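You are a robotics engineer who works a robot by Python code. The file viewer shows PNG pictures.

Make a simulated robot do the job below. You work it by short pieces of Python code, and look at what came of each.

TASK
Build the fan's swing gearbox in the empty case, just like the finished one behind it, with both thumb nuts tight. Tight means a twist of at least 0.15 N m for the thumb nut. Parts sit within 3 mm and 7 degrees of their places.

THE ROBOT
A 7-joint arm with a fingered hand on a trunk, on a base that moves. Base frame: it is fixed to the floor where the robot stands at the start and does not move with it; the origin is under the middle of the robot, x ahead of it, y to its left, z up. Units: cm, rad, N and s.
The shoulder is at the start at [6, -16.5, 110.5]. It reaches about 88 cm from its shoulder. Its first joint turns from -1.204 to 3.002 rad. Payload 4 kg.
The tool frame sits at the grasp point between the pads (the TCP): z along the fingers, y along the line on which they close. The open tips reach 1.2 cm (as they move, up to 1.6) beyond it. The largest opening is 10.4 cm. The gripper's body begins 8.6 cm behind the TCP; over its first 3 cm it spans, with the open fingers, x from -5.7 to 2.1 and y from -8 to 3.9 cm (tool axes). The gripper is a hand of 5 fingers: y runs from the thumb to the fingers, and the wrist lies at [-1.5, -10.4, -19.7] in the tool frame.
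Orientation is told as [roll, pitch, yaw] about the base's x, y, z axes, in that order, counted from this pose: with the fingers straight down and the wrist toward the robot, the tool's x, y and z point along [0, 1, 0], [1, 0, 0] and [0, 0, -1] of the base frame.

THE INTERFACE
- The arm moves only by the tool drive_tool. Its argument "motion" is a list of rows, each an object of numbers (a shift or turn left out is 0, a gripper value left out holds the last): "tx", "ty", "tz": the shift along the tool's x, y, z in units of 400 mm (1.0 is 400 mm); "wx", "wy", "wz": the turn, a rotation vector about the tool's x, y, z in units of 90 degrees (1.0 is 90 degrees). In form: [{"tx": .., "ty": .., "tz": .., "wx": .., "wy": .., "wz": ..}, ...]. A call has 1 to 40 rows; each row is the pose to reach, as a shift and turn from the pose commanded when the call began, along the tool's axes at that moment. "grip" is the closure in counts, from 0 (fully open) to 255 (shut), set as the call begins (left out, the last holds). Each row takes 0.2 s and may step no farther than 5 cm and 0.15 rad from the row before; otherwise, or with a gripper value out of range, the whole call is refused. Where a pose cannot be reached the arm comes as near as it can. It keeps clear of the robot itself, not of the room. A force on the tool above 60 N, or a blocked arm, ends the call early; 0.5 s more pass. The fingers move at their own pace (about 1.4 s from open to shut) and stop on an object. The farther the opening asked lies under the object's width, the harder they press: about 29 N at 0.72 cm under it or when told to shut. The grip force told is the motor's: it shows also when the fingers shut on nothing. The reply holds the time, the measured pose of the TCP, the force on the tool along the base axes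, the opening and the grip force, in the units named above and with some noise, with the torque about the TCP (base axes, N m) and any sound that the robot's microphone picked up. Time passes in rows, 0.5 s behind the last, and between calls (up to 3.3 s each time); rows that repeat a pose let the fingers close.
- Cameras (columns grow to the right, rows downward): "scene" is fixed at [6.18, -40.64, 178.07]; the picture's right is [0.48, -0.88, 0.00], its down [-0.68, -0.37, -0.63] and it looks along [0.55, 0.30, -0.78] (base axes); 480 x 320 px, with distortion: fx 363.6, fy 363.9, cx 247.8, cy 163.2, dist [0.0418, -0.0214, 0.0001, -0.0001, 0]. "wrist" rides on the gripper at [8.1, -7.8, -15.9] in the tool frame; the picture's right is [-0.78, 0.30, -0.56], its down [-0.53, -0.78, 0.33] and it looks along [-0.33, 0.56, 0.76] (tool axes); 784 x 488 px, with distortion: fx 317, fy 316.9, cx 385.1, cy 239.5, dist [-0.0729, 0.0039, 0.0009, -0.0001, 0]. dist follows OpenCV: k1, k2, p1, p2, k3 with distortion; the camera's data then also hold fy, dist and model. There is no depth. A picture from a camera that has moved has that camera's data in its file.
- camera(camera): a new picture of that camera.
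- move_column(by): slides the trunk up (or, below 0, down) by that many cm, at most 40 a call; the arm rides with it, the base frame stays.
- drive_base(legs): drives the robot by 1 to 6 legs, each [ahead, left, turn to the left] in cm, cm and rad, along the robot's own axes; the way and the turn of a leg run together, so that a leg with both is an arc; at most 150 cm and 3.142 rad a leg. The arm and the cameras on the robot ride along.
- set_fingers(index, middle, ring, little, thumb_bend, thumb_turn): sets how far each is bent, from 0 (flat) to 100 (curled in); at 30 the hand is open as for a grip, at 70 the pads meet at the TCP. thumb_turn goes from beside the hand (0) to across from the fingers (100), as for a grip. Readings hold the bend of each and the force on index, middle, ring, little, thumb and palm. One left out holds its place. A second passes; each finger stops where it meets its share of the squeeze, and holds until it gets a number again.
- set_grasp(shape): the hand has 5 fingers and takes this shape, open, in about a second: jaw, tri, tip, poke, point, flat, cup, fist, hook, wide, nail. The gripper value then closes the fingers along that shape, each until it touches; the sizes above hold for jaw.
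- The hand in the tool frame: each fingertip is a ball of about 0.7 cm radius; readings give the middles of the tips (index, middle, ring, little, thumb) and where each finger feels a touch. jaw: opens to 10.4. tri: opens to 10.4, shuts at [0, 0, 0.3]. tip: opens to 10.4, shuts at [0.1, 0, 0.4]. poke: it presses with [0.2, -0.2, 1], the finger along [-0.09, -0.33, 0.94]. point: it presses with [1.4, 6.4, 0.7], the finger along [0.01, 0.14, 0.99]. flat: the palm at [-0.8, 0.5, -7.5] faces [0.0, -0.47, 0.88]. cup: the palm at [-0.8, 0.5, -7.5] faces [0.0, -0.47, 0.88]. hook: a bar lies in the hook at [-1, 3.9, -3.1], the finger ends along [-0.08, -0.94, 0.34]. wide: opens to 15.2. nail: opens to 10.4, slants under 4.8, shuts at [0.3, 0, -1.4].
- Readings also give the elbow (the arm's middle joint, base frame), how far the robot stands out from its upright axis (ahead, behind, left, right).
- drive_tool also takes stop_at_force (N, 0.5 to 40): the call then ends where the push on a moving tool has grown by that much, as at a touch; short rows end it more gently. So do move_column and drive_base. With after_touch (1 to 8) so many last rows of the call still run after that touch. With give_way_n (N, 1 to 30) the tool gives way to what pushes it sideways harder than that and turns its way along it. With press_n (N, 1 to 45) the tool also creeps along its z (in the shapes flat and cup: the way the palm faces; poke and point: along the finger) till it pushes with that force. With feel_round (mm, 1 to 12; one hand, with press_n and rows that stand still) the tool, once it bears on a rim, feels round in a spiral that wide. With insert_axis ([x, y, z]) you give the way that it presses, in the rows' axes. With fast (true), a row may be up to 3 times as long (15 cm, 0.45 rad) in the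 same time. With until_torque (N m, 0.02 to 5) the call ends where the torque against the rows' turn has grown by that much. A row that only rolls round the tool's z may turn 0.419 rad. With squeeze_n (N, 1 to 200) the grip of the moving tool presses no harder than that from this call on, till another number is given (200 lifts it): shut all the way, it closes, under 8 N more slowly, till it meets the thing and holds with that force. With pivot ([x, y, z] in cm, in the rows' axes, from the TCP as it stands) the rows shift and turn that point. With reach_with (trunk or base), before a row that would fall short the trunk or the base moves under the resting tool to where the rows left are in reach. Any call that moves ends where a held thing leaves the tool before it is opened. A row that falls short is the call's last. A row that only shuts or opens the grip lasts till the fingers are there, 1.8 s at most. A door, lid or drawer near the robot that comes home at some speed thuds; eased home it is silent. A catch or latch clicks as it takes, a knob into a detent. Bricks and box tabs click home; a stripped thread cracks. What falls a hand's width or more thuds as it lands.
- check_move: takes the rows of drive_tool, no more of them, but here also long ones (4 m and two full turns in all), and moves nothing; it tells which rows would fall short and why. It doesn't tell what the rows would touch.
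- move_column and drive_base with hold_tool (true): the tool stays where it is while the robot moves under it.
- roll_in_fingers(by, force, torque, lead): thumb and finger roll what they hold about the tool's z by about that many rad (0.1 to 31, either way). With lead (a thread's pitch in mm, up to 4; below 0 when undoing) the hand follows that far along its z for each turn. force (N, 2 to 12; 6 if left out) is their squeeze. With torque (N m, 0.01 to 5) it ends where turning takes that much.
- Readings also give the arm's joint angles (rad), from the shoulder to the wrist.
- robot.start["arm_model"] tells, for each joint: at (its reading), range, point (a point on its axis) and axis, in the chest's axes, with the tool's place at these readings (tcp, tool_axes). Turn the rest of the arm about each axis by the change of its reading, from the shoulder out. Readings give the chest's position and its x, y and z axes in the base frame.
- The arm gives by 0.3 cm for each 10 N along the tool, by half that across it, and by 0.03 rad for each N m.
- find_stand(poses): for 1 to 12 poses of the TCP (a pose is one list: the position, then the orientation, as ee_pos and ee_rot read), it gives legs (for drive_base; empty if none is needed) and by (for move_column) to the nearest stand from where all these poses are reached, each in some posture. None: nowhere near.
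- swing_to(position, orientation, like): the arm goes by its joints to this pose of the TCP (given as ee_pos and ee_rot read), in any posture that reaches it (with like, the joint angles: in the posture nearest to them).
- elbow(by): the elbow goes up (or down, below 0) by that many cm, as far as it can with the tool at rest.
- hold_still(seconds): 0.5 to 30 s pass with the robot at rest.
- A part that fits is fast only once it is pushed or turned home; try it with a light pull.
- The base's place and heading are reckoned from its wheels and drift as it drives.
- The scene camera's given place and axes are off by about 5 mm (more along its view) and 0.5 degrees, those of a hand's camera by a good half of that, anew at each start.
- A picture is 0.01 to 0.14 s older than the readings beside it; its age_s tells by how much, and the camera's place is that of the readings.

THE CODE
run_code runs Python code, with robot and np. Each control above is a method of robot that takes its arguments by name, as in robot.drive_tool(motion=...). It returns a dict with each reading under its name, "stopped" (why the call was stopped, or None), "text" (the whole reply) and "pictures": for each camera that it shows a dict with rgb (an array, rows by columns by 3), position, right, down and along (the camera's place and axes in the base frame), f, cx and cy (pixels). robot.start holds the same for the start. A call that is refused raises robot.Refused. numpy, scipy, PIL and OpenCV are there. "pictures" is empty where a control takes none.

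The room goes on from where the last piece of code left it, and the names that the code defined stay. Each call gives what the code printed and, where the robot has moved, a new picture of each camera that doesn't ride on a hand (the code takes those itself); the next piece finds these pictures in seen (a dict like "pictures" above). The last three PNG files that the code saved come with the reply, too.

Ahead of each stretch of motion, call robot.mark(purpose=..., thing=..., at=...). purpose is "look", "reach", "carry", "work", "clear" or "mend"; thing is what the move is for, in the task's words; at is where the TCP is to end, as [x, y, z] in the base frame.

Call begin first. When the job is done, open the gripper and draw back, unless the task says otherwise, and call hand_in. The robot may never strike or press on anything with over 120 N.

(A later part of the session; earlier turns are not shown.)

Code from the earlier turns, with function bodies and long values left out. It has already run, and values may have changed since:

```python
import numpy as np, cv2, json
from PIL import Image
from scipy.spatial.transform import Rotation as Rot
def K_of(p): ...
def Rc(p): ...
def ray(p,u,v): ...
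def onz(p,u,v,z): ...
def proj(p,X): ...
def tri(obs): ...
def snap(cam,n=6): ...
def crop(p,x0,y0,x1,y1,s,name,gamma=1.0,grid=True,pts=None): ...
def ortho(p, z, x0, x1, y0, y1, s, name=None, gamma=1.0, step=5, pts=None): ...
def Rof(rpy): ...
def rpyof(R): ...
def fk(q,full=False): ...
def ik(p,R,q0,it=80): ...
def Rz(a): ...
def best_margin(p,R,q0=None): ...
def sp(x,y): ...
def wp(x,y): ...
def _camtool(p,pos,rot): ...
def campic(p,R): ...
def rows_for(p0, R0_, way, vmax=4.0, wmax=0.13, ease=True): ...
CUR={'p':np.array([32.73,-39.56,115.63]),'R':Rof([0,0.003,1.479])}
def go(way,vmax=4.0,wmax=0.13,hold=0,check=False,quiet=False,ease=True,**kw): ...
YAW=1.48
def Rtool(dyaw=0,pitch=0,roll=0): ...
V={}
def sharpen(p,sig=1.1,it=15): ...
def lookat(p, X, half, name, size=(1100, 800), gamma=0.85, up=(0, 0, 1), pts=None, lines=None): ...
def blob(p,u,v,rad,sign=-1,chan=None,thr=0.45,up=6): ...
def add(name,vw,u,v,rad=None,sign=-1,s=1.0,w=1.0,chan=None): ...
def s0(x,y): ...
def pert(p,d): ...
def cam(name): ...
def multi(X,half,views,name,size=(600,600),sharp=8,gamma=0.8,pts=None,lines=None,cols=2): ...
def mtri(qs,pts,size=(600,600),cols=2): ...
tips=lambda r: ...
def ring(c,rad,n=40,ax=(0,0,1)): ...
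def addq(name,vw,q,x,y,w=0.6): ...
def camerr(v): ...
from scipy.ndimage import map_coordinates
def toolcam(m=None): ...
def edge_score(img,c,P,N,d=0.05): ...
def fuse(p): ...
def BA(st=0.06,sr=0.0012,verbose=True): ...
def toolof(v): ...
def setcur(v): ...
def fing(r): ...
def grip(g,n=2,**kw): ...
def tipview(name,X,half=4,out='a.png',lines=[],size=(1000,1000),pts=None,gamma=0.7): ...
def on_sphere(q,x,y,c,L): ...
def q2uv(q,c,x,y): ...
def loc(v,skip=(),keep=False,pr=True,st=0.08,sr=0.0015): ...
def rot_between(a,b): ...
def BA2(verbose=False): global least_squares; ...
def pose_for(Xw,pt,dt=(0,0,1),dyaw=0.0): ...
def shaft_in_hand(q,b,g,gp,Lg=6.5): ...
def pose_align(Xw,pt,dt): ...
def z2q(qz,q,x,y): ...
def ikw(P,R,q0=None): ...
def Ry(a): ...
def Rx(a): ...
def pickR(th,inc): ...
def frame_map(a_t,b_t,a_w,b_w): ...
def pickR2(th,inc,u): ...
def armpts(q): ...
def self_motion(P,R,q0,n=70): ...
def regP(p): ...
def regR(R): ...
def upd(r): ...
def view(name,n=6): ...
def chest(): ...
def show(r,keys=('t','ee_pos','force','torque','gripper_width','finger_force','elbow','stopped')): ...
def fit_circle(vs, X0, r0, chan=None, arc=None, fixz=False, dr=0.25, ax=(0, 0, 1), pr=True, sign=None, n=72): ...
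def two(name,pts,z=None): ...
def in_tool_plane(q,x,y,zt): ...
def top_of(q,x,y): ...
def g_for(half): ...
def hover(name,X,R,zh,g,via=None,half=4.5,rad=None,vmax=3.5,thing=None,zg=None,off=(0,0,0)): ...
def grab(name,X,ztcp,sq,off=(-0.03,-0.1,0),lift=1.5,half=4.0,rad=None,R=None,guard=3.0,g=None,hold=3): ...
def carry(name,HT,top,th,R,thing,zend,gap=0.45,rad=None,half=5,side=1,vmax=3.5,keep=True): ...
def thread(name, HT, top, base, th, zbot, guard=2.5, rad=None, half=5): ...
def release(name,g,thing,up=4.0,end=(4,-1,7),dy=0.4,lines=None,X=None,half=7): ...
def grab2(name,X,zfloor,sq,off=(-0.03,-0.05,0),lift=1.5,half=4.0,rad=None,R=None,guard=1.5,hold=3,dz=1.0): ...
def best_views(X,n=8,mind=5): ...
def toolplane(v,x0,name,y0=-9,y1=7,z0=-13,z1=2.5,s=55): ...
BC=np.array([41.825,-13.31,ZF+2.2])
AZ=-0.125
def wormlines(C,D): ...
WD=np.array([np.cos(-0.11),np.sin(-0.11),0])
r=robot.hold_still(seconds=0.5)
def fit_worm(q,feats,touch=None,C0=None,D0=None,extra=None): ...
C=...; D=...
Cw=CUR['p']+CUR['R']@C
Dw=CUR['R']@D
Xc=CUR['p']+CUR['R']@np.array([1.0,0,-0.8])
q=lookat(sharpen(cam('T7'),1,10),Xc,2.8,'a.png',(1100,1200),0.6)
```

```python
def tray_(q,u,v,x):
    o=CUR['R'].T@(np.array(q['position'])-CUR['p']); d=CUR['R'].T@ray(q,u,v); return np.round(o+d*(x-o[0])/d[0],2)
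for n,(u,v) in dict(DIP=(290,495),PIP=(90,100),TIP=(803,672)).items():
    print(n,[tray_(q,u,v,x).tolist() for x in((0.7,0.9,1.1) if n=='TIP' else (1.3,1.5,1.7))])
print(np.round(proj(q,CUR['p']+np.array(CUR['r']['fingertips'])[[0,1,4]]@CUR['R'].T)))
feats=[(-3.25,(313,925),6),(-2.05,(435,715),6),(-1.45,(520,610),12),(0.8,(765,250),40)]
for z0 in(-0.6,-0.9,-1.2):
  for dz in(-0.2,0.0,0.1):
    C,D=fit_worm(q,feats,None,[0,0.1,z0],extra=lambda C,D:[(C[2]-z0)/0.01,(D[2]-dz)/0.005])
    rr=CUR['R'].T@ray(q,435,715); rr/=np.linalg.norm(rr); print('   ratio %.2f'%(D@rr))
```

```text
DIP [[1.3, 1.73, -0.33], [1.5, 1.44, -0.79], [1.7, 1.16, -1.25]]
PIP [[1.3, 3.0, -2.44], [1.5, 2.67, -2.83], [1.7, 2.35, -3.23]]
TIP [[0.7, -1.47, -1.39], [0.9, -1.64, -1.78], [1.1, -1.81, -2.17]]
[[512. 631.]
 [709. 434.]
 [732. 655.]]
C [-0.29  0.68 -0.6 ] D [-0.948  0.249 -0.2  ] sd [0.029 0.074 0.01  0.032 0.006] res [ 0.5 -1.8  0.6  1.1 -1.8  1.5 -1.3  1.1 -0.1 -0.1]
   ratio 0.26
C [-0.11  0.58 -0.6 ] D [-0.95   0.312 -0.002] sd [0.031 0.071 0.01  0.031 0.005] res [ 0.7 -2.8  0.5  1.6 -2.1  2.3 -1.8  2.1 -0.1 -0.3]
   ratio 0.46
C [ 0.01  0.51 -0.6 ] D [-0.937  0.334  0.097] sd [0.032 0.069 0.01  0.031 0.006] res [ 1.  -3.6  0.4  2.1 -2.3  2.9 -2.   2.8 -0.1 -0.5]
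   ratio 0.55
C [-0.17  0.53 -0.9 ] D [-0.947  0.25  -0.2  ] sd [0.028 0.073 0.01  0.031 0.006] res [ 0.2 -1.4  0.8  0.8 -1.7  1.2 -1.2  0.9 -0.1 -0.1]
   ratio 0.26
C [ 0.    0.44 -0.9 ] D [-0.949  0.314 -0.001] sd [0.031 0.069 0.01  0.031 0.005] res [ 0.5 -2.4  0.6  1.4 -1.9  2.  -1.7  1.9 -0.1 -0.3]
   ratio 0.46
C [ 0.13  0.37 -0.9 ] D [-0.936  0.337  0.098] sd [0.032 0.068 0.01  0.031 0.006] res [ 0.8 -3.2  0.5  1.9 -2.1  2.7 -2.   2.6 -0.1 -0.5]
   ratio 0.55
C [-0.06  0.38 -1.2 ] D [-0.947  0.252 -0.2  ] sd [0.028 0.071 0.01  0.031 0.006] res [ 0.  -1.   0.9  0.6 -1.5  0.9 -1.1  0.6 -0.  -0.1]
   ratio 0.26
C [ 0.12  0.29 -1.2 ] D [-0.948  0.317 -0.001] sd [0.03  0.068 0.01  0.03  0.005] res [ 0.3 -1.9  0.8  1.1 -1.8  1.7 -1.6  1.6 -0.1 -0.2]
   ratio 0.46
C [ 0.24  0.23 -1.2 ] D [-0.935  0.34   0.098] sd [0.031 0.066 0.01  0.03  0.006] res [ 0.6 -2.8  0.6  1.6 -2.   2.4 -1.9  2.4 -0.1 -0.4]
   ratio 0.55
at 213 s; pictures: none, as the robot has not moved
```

```python
def pitch_on(v,Cw,Dw,s0,s1,offs=(-0.4,-0.2,0,0.2,0.4),R_=0.62):
    c=cam(v); g=np.asarray(V[v]['rgb'],np.float32).mean(2); to=c['position']-Cw; to-=Dw*(to@Dw); to/=np.linalg.norm(to); sd=np.cross(Dw,to)
    ss=np.linspace(s0,s1,200); ps=np.linspace(0.24,0.40,321); out=[]; tot=0
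    for o in offs:
        P=Cw+np.outer(ss,Dw)+sd*o+to*np.sqrt(R_**2-o*o); uv=proj(c,P); I=map_coordinates(g,[uv[:,1],uv[:,0]],order=3)
        I=I-np.polyval(np.polyfit(ss,I,3),ss); I*=np.hanning(len(I))
        A=np.abs(np.exp(2j*np.pi*np.outer(1/ps,ss))@I); out.append((round(ps[A.argmax()],3),round(A.max()))); tot=tot+A**2
    return round(ps[tot.argmax()],4),out
W0=np.array([84.84,-7.33,84.17])
for v in('Q1','Q3','Q4','T1'): print(v,pitch_on(v,W0,WD,-1.3,1.3))
feats=[(-3.25,(313,925),6),(-2.05,(435,715),6),(-1.45,(520,610),12)]
for z0 in(-0.8,-1.1):
  for dz in(-0.25,-0.12,0.0,0.1):
    C,D=fit_worm(q,feats+[(0.8,(745,255),25)],None,[0,0.1,z0],extra=lambda C,D:[(C[2]-z0)/0.01,(D[2]-dz)/0.005])
    print('    ',pitch_on('T7',CUR['p']+CUR['R']@C,CUR['R']@D,-1.25,0.9))
```

```text
Q1 (np.float64(0.2955), [(np.float64(0.304), 95), (np.float64(0.294), 252), (np.float64(0.293), 177), (np.float64(0.296), 184), (np.float64(0.298), 171)])
Q3 (np.float64(0.2895), [(np.float64(0.277), 109), (np.float64(0.292), 148), (np.float64(0.281), 75), (np.float64(0.288), 110), (np.float64(0.298), 153)])
Q4 (np.float64(0.2925), [(np.float64(0.269), 78), (np.float64(0.294), 183), (np.float64(0.28), 146), (np.float64(0.294), 178), (np.float64(0.298), 193)])
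T1 (np.float64(0.302), [(np.float64(0.298), 110), (np.float64(0.302), 79), (np.float64(0.316), 51), (np.float64(0.31), 85), (np.float64(0.3), 87)])
C [-0.24  0.59 -0.8 ] D [-0.941  0.229 -0.25 ] sd [0.026 0.066 0.01  0.028 0.006] res [ 0.3 -1.5  0.7  0.8 -1.6  1.2 -1.   1.  -0.1 -0.1]
     (np.float64(0.2865), [(np.float64(0.284), 254), (np.float64(0.28), 49), (np.float64(0.293), 130), (np.float64(0.29), 131), (np.float64(0.301), 70)])
C [-0.16  0.55 -0.8 ] D [-0.953  0.276 -0.121] sd [0.028 0.064 0.01  0.028 0.005] res [ 0.4 -1.9  0.8  1.  -1.7  1.5 -1.4  1.9 -0.1 -0.2]
     (np.float64(0.303), [(np.float64(0.3), 247), (np.float64(0.3), 49), (np.float64(0.31), 135), (np.float64(0.306), 132), (np.float64(0.316), 73)])
C [-0.04  0.48 -0.8 ] D [-0.95   0.311 -0.002] sd [0.029 0.062 0.01  0.027 0.005] res [ 0.6 -2.7  0.7  1.3 -1.9  2.  -1.9  2.9 -0.1 -0.4]
     (np.float64(0.3265), [(np.float64(0.322), 228), (np.float64(0.328), 58), (np.float64(0.338), 147), (np.float64(0.327), 140), (np.float64(0.34), 78)])
C [ 0.08  0.42 -0.8 ] D [-0.938  0.334  0.097] sd [0.03  0.061 0.01  0.028 0.005] res [ 0.9 -3.6  0.6  1.8 -2.1  2.7 -2.3  4.  -0.2 -0.7]
     (np.float64(0.353), [(np.float64(0.346), 198), (np.float64(0.357), 78), (np.float64(0.367), 161), (np.float64(0.349), 147), (np.float64(0.37), 82)])
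C [-0.13  0.44 -1.1 ] D [-0.94   0.231 -0.25 ] sd [0.026 0.064 0.01  0.028 0.006] res [ 0.1 -1.1  0.9  0.6 -1.5  0.9 -0.8  0.6 -0.1 -0. ]
     (np.float64(0.2795), [(np.float64(0.278), 254), (np.float64(0.272), 49), (np.float64(0.283), 126), (np.float64(0.279), 124), (np.float64(0.294), 69)])
C [-0.04  0.4  -1.1 ] D [-0.953  0.279 -0.121] sd [0.027 0.062 0.01  0.027 0.005] res [ 0.2 -1.5  0.9  0.7 -1.6  1.2 -1.2  1.5 -0.1 -0.2]
     (np.float64(0.2955), [(np.float64(0.294), 252), (np.float64(0.288), 45), (np.float64(0.3), 129), (np.float64(0.297), 124), (np.float64(0.31), 73)])
C [ 0.07  0.34 -1.1 ] D [-0.949  0.314 -0.002] sd [0.028 0.061 0.01  0.027 0.005] res [ 0.4 -2.2  0.8  1.1 -1.8  1.8 -1.7  2.6 -0.1 -0.3]
     (np.float64(0.318), [(np.float64(0.314), 242), (np.float64(0.316), 49), (np.float64(0.328), 139), (np.float64(0.32), 130), (np.float64(0.334), 79)])
C [ 0.2   0.27 -1.1 ] D [-0.937  0.337  0.097] sd [0.029 0.06  0.01  0.027 0.005] res [ 0.7 -3.1  0.7  1.5 -2.   2.4 -2.1  3.7 -0.1 -0.6]
     (np.float64(0.345), [(np.float64(0.339), 216), (np.float64(0.347), 66), (np.float64(0.36), 155), (np.float64(0.342), 139), (np.float64(0.365), 85)])
at 213 s; pictures: none, as the robot has not moved
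```

```python
C=np.array([-0.08,0.45,-1.0]); D=np.array([-0.953,0.275,-0.13]); D/=np.linalg.norm(D)
AX=np.array([np.cos(AZ),np.sin(AZ),0])
def worm_R(D,lean=0.3):
    R=Rtool(np.pi/2+AZ-YAW-np.arctan2(D[1],-D[0])); R=rot_between(R@D,AX)@R
    return Rot.from_rotvec(-lean*AX).as_matrix()@R
RW=worm_R(D); print(np.round(rpyof(RW),3),RW@D)
Cw=CUR['p']+CUR['R']@C
print(ikw(BC-RW@C,RW)); 
tgt=np.array([82.5,-7.6,88.6])
r=go([(Cw+[0,0,0.8]-CUR['R']@C,CUR['R']),(tgt-RW@C,RW)],vmax=0.6,wmax=0.045); fing(r)
p=view('T8',16); loc('T8')
Cw=CUR['p']+CUR['R']@C; Dw=CUR['R']@D
q=lookat(sharpen(cam('T8'),1,8),Cw-Dw*1.0,3.2,'a.png',(900,1000),0.6,lines=wormlines(Cw,Dw))
Image.fromarray(np.hstack([q['rgb'],q['drawn']])).save('a.png')
```

```text
[0.039 0.324 1.152] [ 0.99219767 -0.12467473  0.        ]
Traceback (most recent call last):
  File "code63", line 11, in ikw
    cp,cR=chest(); return best_margin(cR.T@(np.array(P)-cp),cR.T@R,np.array(CUR['r']['joint angles']) if q0 is None else q0)
                          ~~~~~~~~~~~^^^^^^^^^^^^^^^^^^^^^^^^^^^^^^^^^^^^^^^^^^^^^^^^^^^^^^^^^^^^^^^^^^^^^^^^^^^^^^^^^^^^^^^
  File "code5", line 9, in best_margin
    q,e=ik(p,R,s,60)
        ~~^^^^^^^^^^
  File "code4", line 19, in ik
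    pc,Rc_,ax,pt=fk(q,True)
                 ~~^^^^^^^^
  File "code4", line 11, in fk
    ax.append(R@AX[i]);pt.append(R@PT[i]+t)
              ~^~~~~~
ValueError: matmul: Input operand 1 does not have enough dimensions (has 0, gufunc core with signature (n?,k),(k,m?)->(n?,m?) requires 1)
at 213 s; pictures: none, as the robot has not moved
```

```python
am=robot.start['arm_model']
AX=np.array(am['axis'],float); AX/=np.linalg.norm(AX,axis=1)[:,None]
ROW=np.array([np.cos(AZ),np.sin(AZ),0]); NRM=np.array([-ROW[1],ROW[0],0])
def worm_R(D,lean=0.3):
    R=Rtool(np.pi/2+AZ-YAW-np.arctan2(D[1],-D[0])); R=rot_between(R@D,ROW)@R
    return Rot.from_rotvec(-lean*ROW).as_matrix()@R
RW=worm_R(D)
Cw=CUR['p']+CUR['R']@C
print(ikw(BC-RW@C,RW))
tgt=np.array([82.5,-7.6,88.6])
way=[(Cw+[0,0,0.8]-CUR['R']@C,CUR['R']),(tgt-RW@C,RW)]
c=go(way+[(np.array([60,-9,89.0]),RW),(BC-RW@C,RW)],check=True)
r=go(way,vmax=0.6,wmax=0.045); fing(r)
p=view('T8',16); loc('T8')
Cw=CUR['p']+CUR['R']@C; Dw=CUR['R']@D
q=lookat(sharpen(cam('T8'),1,8),Cw-Dw*1.0,3.2,'a.png',(900,1000),0.6,lines=wormlines(Cw,Dw))
Image.fromarray(np.hstack([q['rgb'],q['drawn']])).save('a.png')
```

```text
(np.float64(0.6332819518827526), array([ 1.39056432,  0.33578934, -1.74167965,  1.64997613,  1.04692542, -1.37384805,  1.76138202]))
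16 every row is in reach
fingertips at the last pose, as now bent (base frame): [[41.0, -13.1, 85.4], [42.6, -13.7, 85.5], [44.7, -13.6, 92.0], [45.8, -14.0, 92.5], [41.4, -14.2, 85.8]]
{'t': 216.0, 'ee_pos': [82.24, -8.19, 87.76], 'force': [-1.1, 0.1, -0.4], 'torque': [-0.02, -0.01, 0.01], 'gripper_width': 0.14, 'finger_force': 4.7, 'elbow': [87.37, -43.78, 116.17], 'stopped': None}
  err [ 0.15  0.04 -0.04] [-0.001 -0.004 -0.003] q [1.3, 0.984, -1.496, 1.297, 1.272, -1.114, 0.723]
  tips [0.73, 0.62, 0.39] [0.08, -0.42, 0.2] mid [-0.87, 0.7, 0.15] ff [0.1, 0.0, 0.0, 0.0, 0.1, 0.0] bend [70.0, 71.0, 100.0, 100.0, 72.0, 100.0]
 loc T8 [82.13 -8.22 87.72] vs reading [-0.11 -0.03 -0.04] [0.0364 0.3214 1.1507] {'b1': 0.3, 'b2': 0.2, 'b3': 0.1, 's1b': 0.5, 's2b': 0.6, 's3b': 0.4}
at 216 s; pictures: scene, a.png
```

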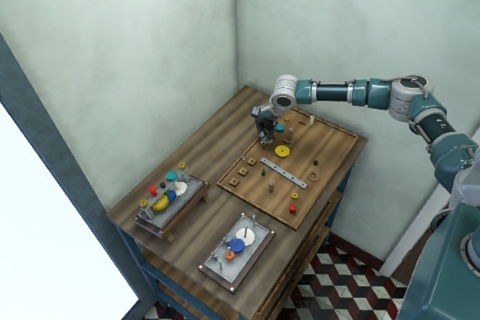

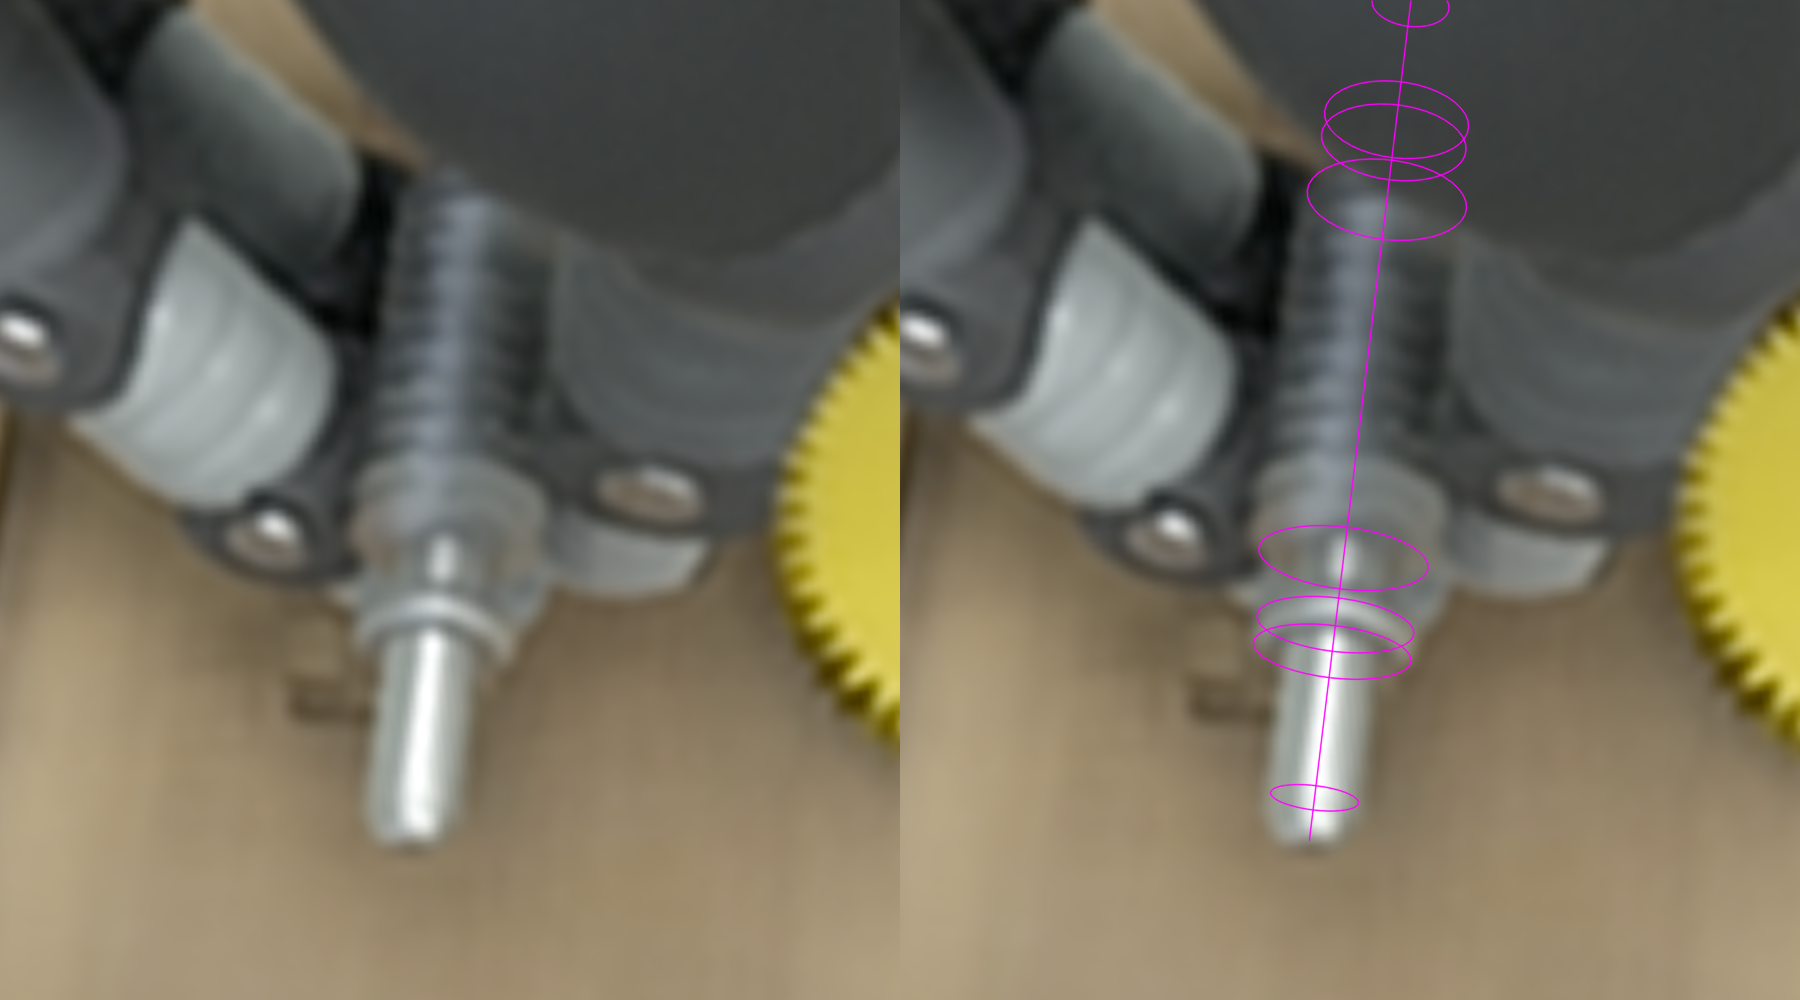

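```python
C,D=fit_worm(q,[(-3.25,(414,803),4),(-2.05,(436,638),4),(-1.45,(449,550),8),(1.0,(480,250),10)],None,C,extra=lambda c,d:[(c[2]+1.0)/0.02,(d[2]+0.13)/0.01])
RW=worm_R(D)
f=lambda c:(np.array(c,float)-RW@C,RW)
r=go([f([72,-8.8,89.8]),f([50,-12.7,90.6]),f([42.4,-12.6,90.4]),f([BC[0],BC[1],89.6]),f([BC[0],BC[1],88.5])],vmax=1.8); fing(r)
def bearlines():
    L=[]
    for s in(-2.6,2.6):
        for n in(-0.66,0.66):
            c=BC+ROW*s+NRM*n; c[2]=87.45; L.append(np.array([c+ROW*a+NRM*b for a,b in[(-.3,-.18),(.3,-.18),(.3,.18),(-.3,.18),(-.3,-.18)]]))
    return L
def wview(name,half=3.6):
    p=view(name,16); loc(name)
    Cw=CUR['p']+CUR['R']@C; Dw=CUR['R']@D; e=Cw-BC; print('worm centre: along %.2f normal %.2f z %.2f'%(e@ROW,e@NRM,Cw[2]),'dir',np.round([Dw@NRM,Dw[2]],3))
    q=lookat(sharpen(cam(name),1,8),Cw-Dw*1.0,half,'a.png',(900,1000),0.65,lines=wormlines(Cw,Dw)+bearlines())
    Image.fromarray(np.hstack([q['rgb'],q['drawn']])).save('a.png')
    V['S'+name]=snap('scene',16); qs=lookat(sharpen(cam('S'+name),0.7,6),Cw,6,'b.png',(700,700),0.65,lines=wormlines(Cw,Dw)+bearlines())
    Image.fromarray(np.hstack([qs['rgb'],qs['drawn']])).save('b.png'); return q
q=wview('U1')
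```

```text
C [-0.1   0.43 -1.  ] D [-0.954  0.271 -0.13 ] sd [0.025 0.046 0.02  0.02  0.01 ] res [ 0.2 -0.1 -0.1 -0.4 -0.4  0.8  0.3  0.1 -0.  -0. ]
{'t': 222.3, 'ee_pos': [41.42, -13.77, 87.7], 'force': [-0.2, -0.1, -0.5], 'torque': [-0.05, 0.0, 0.04], 'gripper_width': 0.14, 'finger_force': 5.0, 'elbow': [71.51, -30.59, 113.18], 'stopped': None}
  err [0.02 0.15 0.01] [-0.007  0.003 -0.007] q [1.321, 0.363, -1.6, 1.676, 1.005, -1.478, 1.705]
  tips [0.73, 0.62, 0.39] [0.08, -0.42, 0.2] mid [-0.87, 0.7, 0.15] ff [0.1, 0.1, 0.1, 0.0, 0.0, 0.0] bend [70.0, 71.0, 100.0, 100.0, 72.0, 100.0]
 loc U1 [ 41.47 -13.8   87.69] vs reading [ 0.05 -0.03 -0.01] [0.0399 0.3317 1.1517] {'cFL': 0.0, 'mFR': 0.1, 's2b': 0.1, 's3b': 0.1}
worm centre: along 0.05 normal 0.13 z 88.49 dir [-0.004 -0.001]
at 222 s; pictures: scene, a.png, b.png
```

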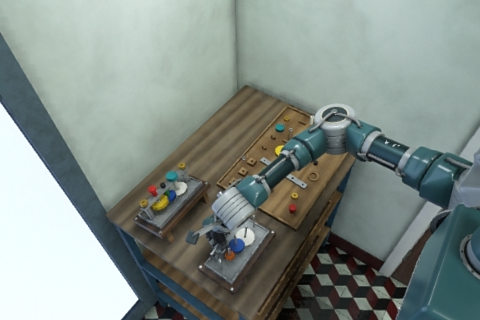

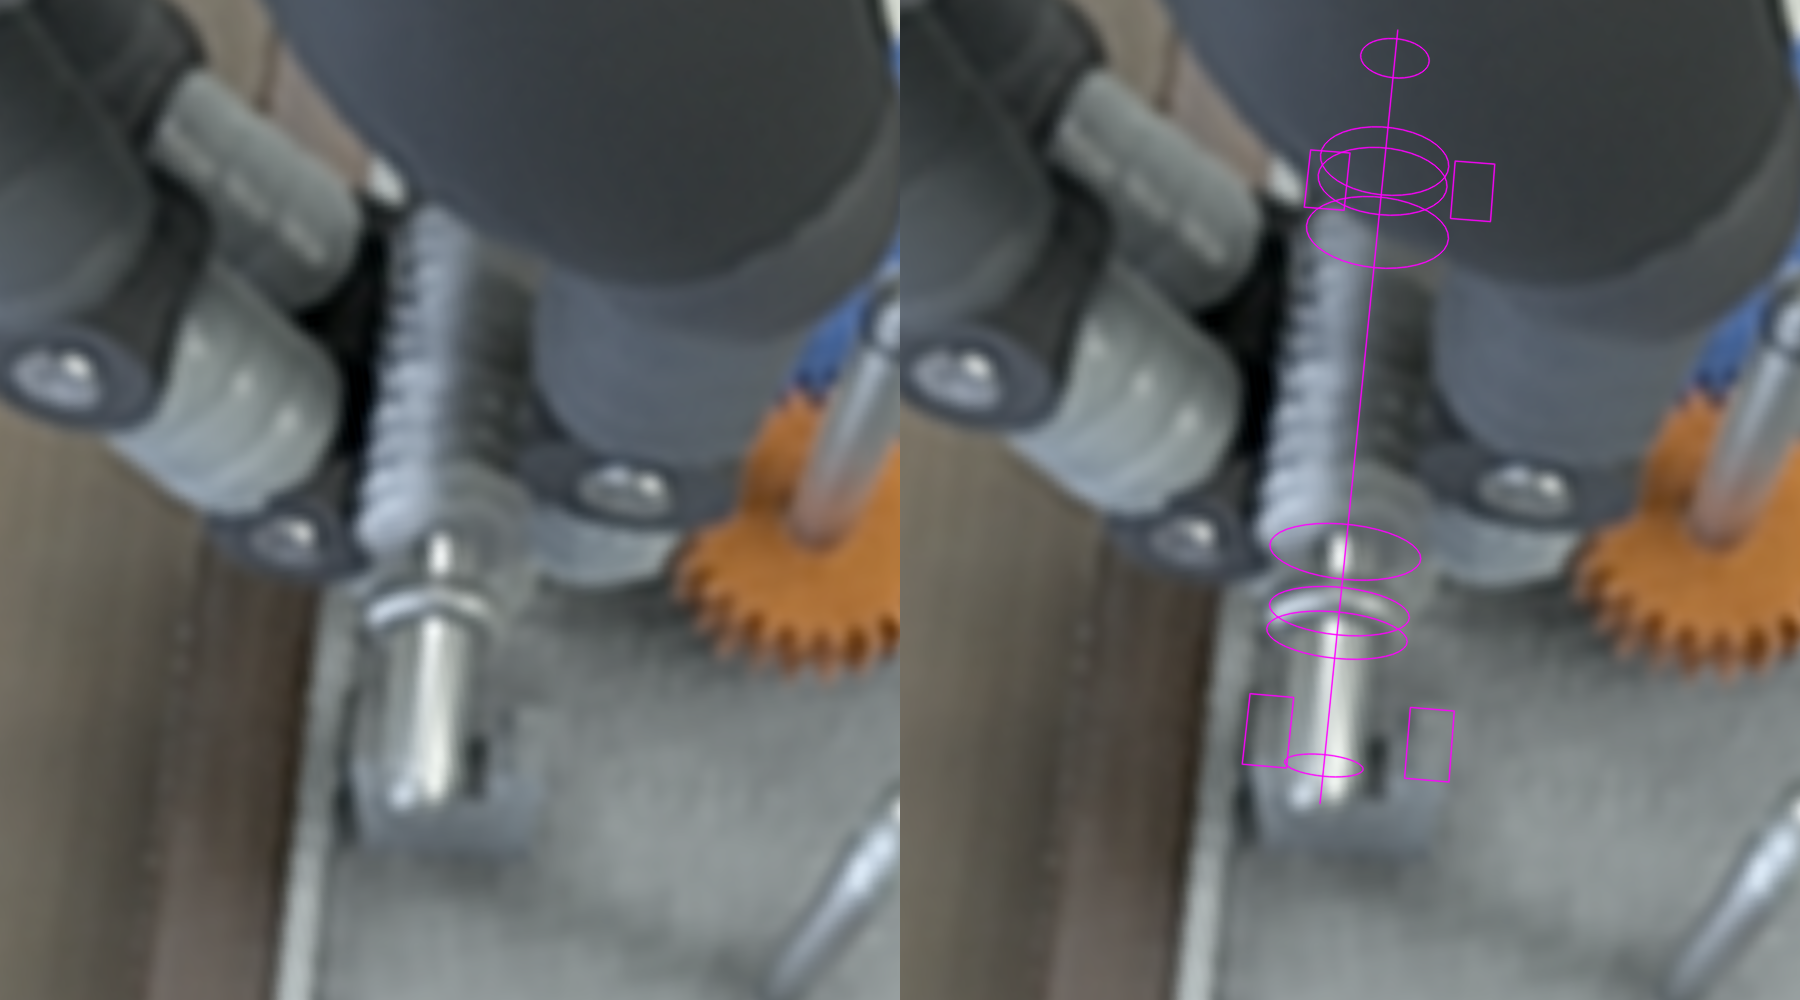

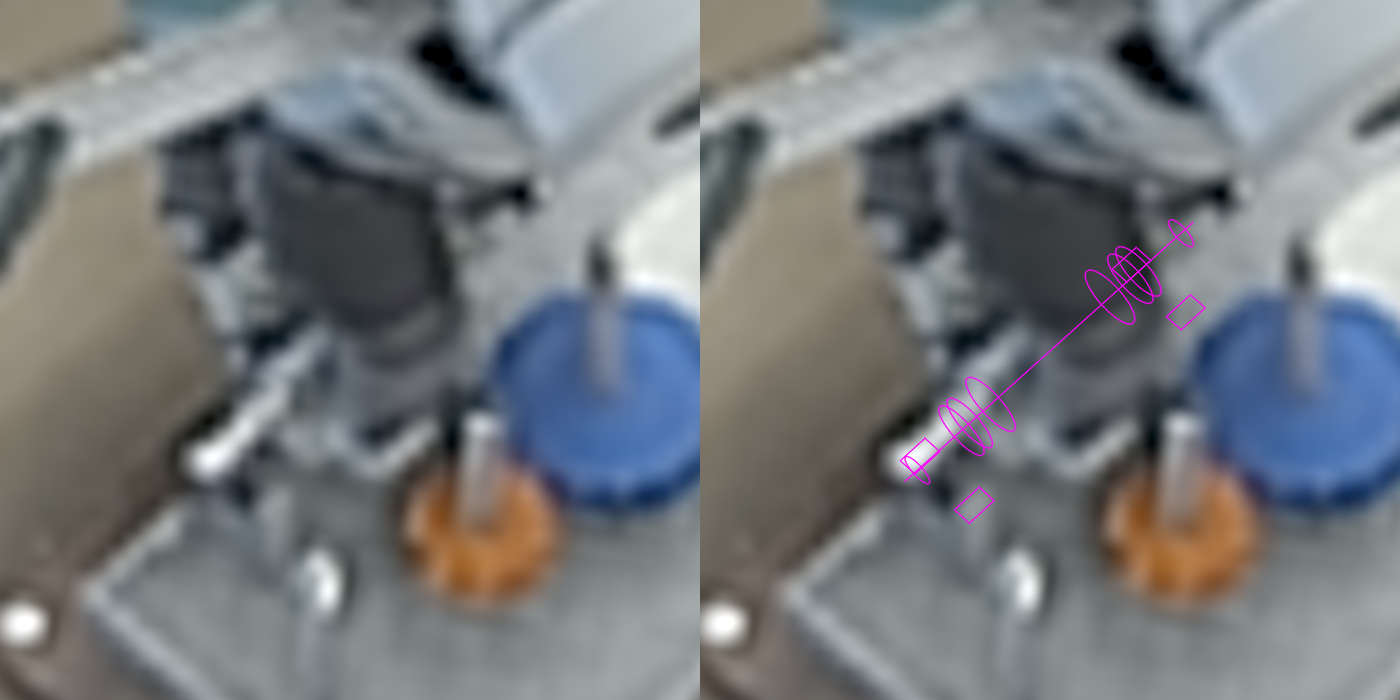

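```python
r=go([f([BC[0],BC[1],88.1]),f([BC[0],BC[1],87.2])],vmax=0.2,ease=False,stop_at_force=1.8); fing(r)
q=wview('U2')
```

```text
{'t': 224.0, 'ee_pos': [41.45, -13.97, 86.46], 'force': [-0.6, 0.2, -0.1], 'torque': [-0.01, -0.01, 0.0], 'gripper_width': 0.14, 'finger_force': 5.2, 'elbow': [71.25, -30.71, 112.5], 'stopped': None}
  err [ 0.05 -0.05  0.07] [0.002 0.003 0.005] q [1.3, 0.361, -1.614, 1.674, 0.972, -1.456, 1.707]
  tips [0.73, 0.62, 0.39] [0.08, -0.42, 0.2] mid [-0.87, 0.7, 0.15] ff [0.3, 0.0, 0.0, 0.0, 0.0, 0.1] bend [70.0, 71.0, 100.0, 100.0, 72.0, 100.0]
 loc U2 [ 41.47 -13.9   86.4 ] vs reading [ 0.02  0.07 -0.06] [0.0434 0.3224 1.162 ] {'cFL': 0.1, 'mFR': 0.2, 's1b': 0.1, 's2b': 0.2, 's3b': 0.1}
worm centre: along 0.06 normal 0.03 z 87.21 dir [ 0.006 -0.002]
at 224 s; pictures: scene, a.png, b.png
```

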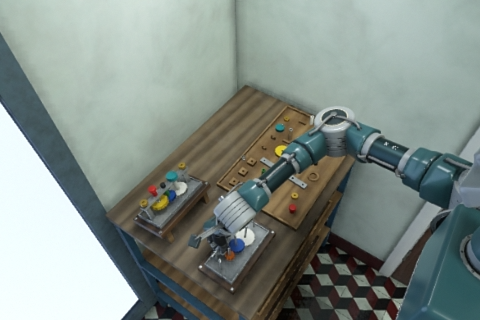

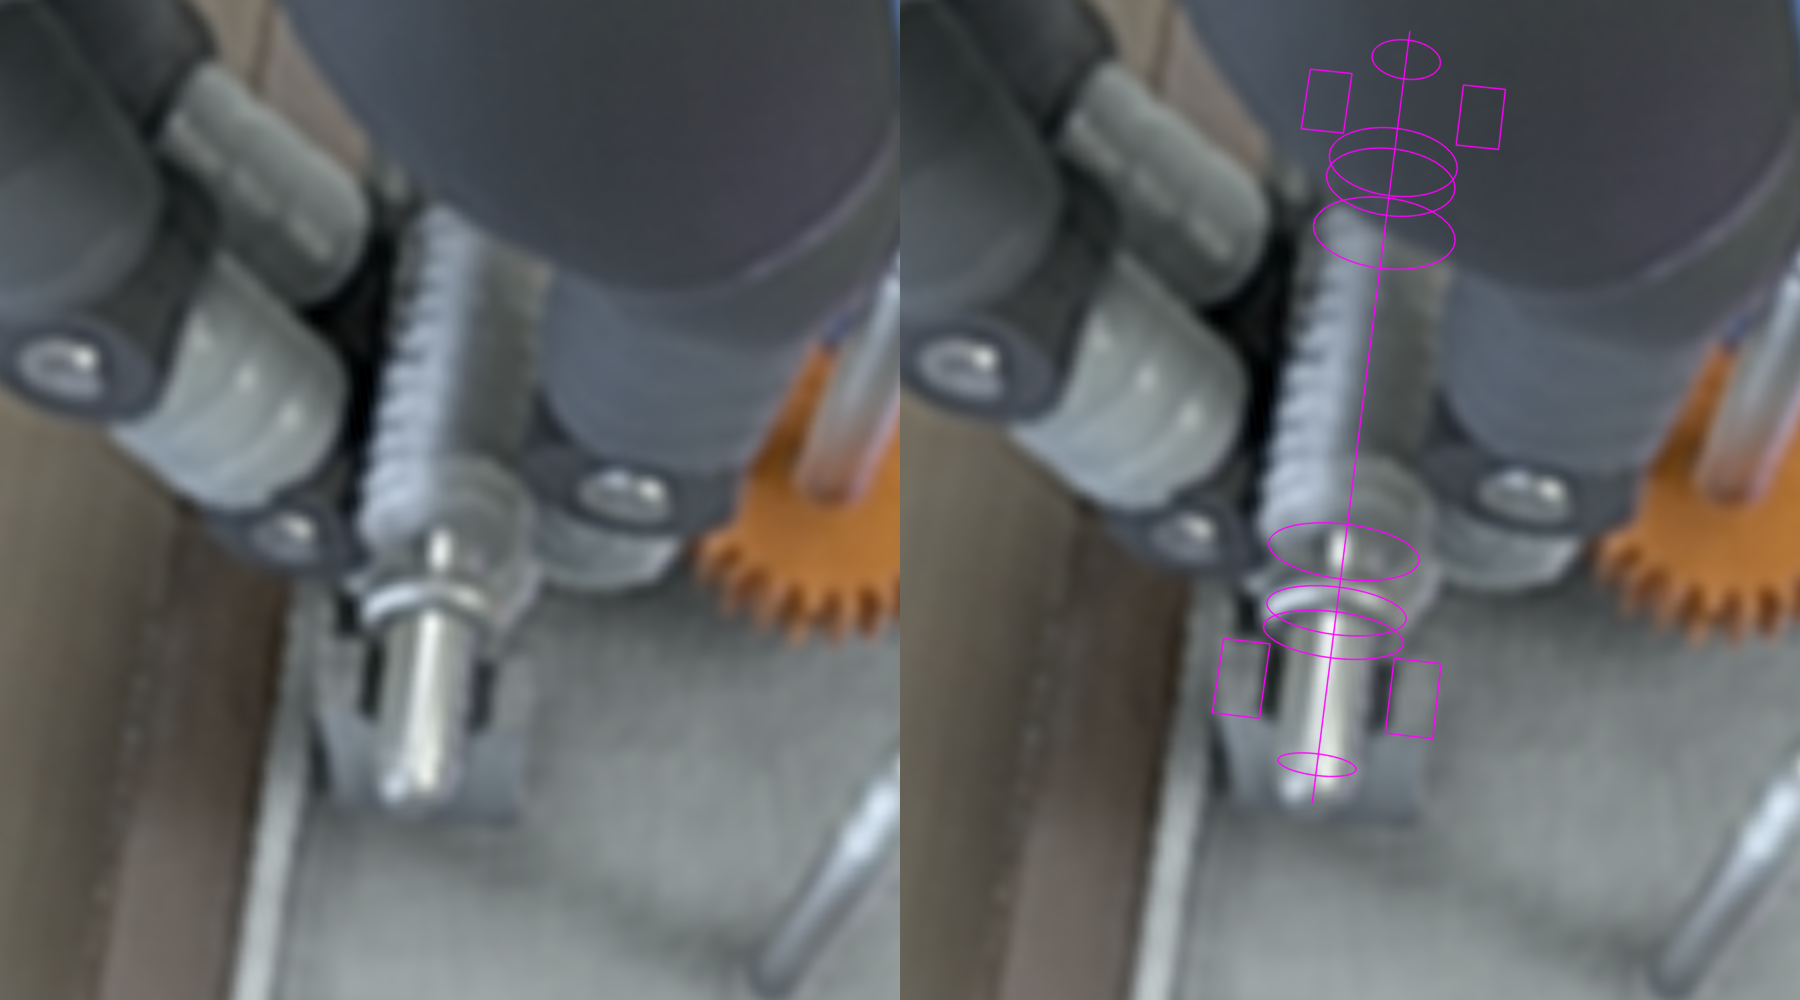

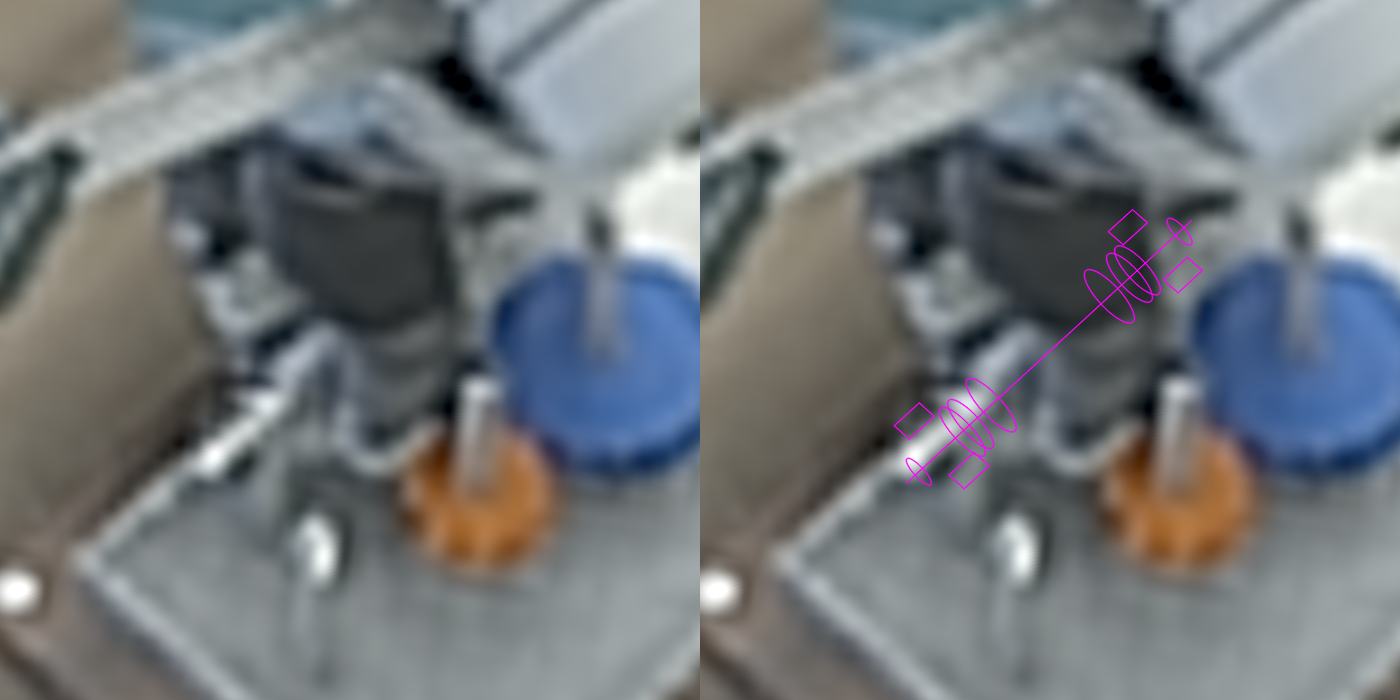

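```python
robot.mark(purpose='clear',thing='the worm',at=[41.5,-13.9,92.5])
r=robot.set_fingers(index=65,middle=62,thumb_bend=69.5); CUR['r']=r; fing(r); print(r.get('touch'),r['force'])
def tips_rel():
    T=CUR['p']+np.array(CUR['r']['fingertips'])[[0,1,4]]@CUR['R'].T-BC; print('tips rel',np.round(np.c_[T@ROW,T@NRM,T[:,2]],2).tolist())
def wview2(name,half=3.6):
    p=view(name,16); loc(name); tips_rel()
    q=lookat(sharpen(cam(name),1,8),BC-ROW*1.0,half,'a.png',(900,1000),0.65,lines=wormlines(BC,ROW)+bearlines())
    Image.fromarray(np.hstack([q['rgb'],q['drawn']])).save('a.png'); return q
q=wview2('U3')
```

```text
tips [0.78, 1.19, 0.38] [0.03, -0.88, 0.29] mid [-1.14, 1.38, 0.34] ff [0.1, 0.0, 0.0, 0.0, 2.1, 0.1] bend [66.0, 65.0, 100.0, 100.0, 71.0, 100.0]
[None, None, None, None, [-0.58, -1.64, 0.47]] [0.2, 2.5, 0.5]
 loc U3 [ 41.47 -13.87  86.42] vs reading [-0.01 -0.03 -0.15] [0.0435 0.3213 1.1619] {'cFL': 0.0, 'mFR': 0.2, 's1b': 0.1, 's2b': 0.1, 's3b': 0.1}
tips rel [[-0.76, 0.6, -1.11], [1.13, 0.22, -1.21], [-0.58, -1.48, -0.4]]
at 225 s; pictures: scene, a.png
```

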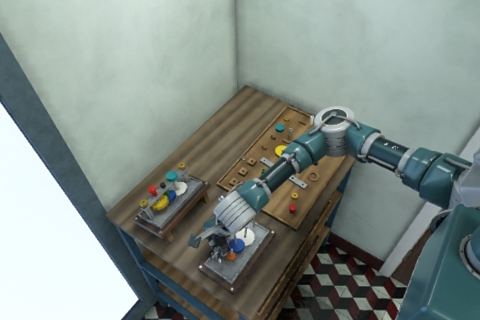

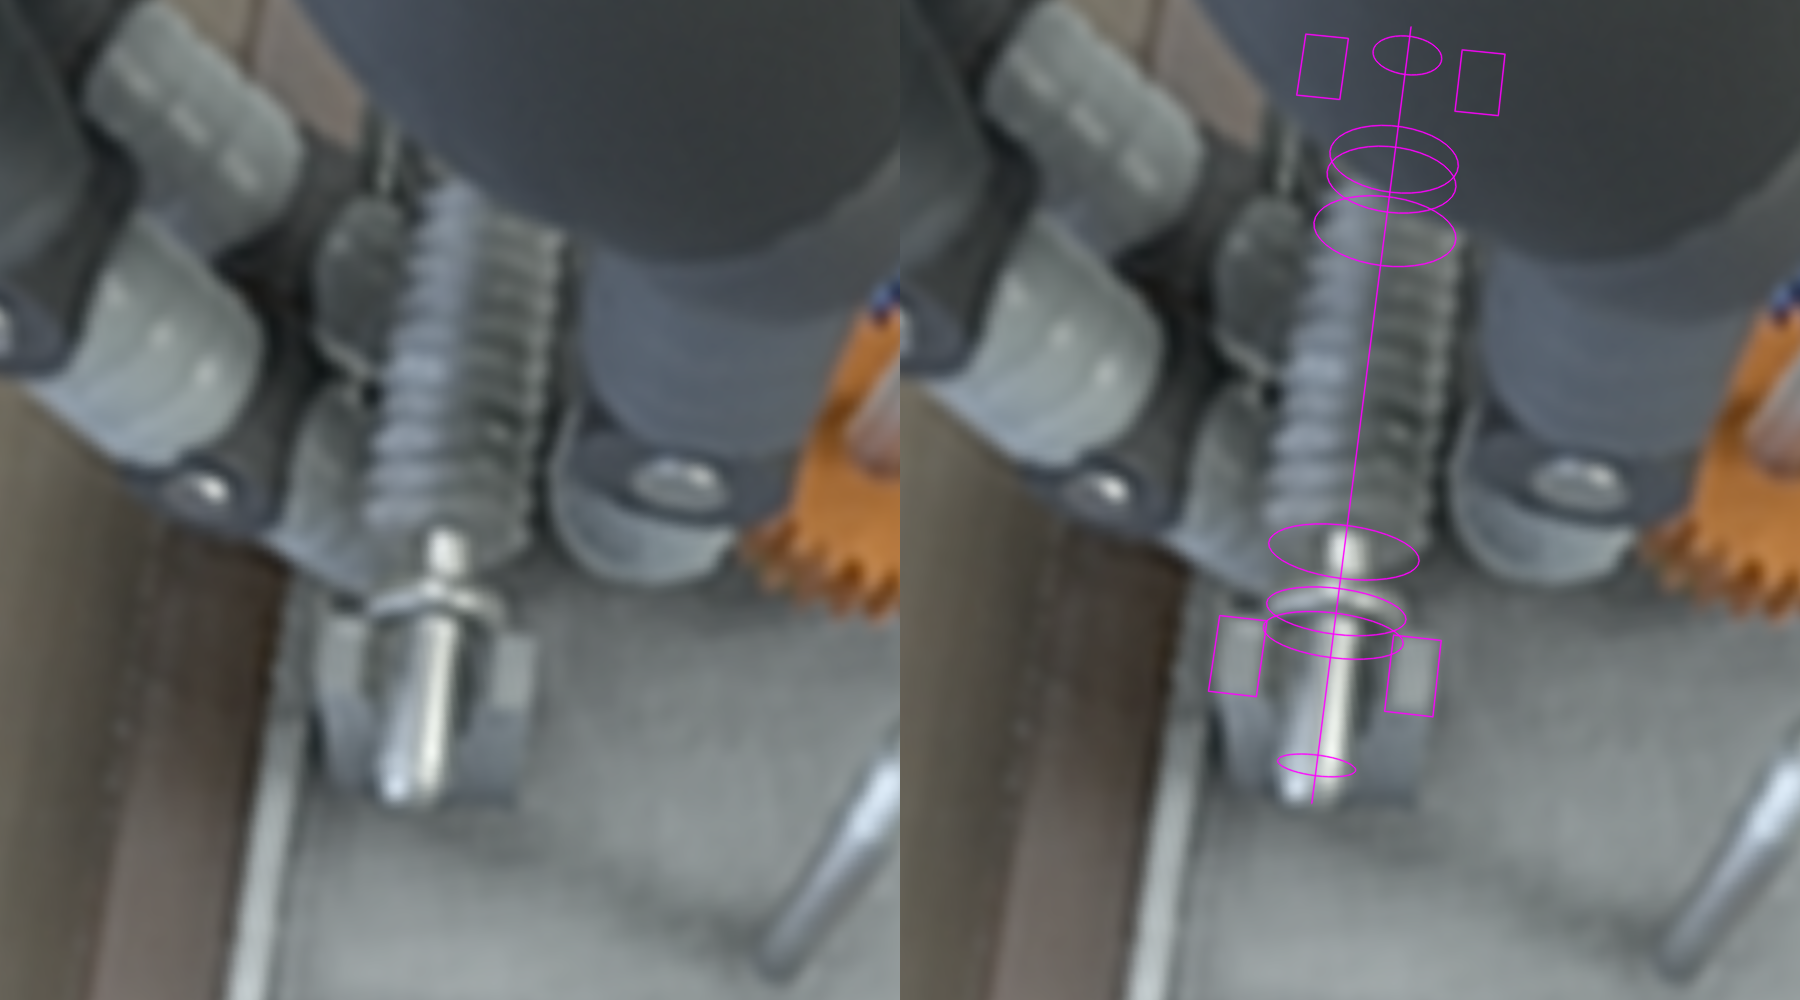

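```python
r=go([(CUR['p']+NRM*0.15+[0,0,0.42],CUR['R'])],vmax=0.25,ease=False); fing(r)
r=robot.set_fingers(index=58,middle=54); CUR['r']=r; fing(r); print(r.get('touch'),r['force'])
q=wview2('U4')
```

```text
{'t': 226.3, 'ee_pos': [41.55, -13.82, 86.89], 'force': [0.0, 0.5, -1.0], 'torque': [0.0, -0.02, 0.01], 'gripper_width': 0.8, 'finger_force': 0.4, 'elbow': [71.3, -30.81, 112.61], 'stopped': None}
  err [ 0.06 -0.1   0.05] [-0.001  0.002 -0.001] q [1.306, 0.363, -1.609, 1.676, 0.977, -1.461, 1.703]
  tips [0.58, 1.41, 0.41] [-0.07, -0.78, 0.34] mid [-1.1, 1.81, 0.37] ff [0.4, 0.0, 0.0, 0.0, 0.0, 0.0] bend [64.0, 62.0, 100.0, 100.0, 71.0, 100.0]
  tips [0.55, 2.0, 0.4] [-0.01, -0.87, 0.24] mid [-1.08, 2.22, 0.33] ff [0.1, 0.6, 0.0, 0.0, 0.1, 0.0] bend [60.0, 58.0, 100.0, 100.0, 69.0, 100.0]
[None, [-1.15, 2.59, 1.02], None, None, None] [0.0, -0.8, -0.1]
 loc U4 [ 41.45 -13.8   86.85] vs reading [ 0.01  0.09 -0.07] [0.0433 0.3231 1.1618] {'cFL': 0.0, 'mFR': 0.4, 's1b': 0.2, 's2b': 0.2, 's3b': 0.1}
tips rel [[-0.36, 1.34, -0.96], [1.26, 1.08, -1.03], [-0.57, -1.39, 0.08]]
at 228 s; pictures: scene, a.png
```

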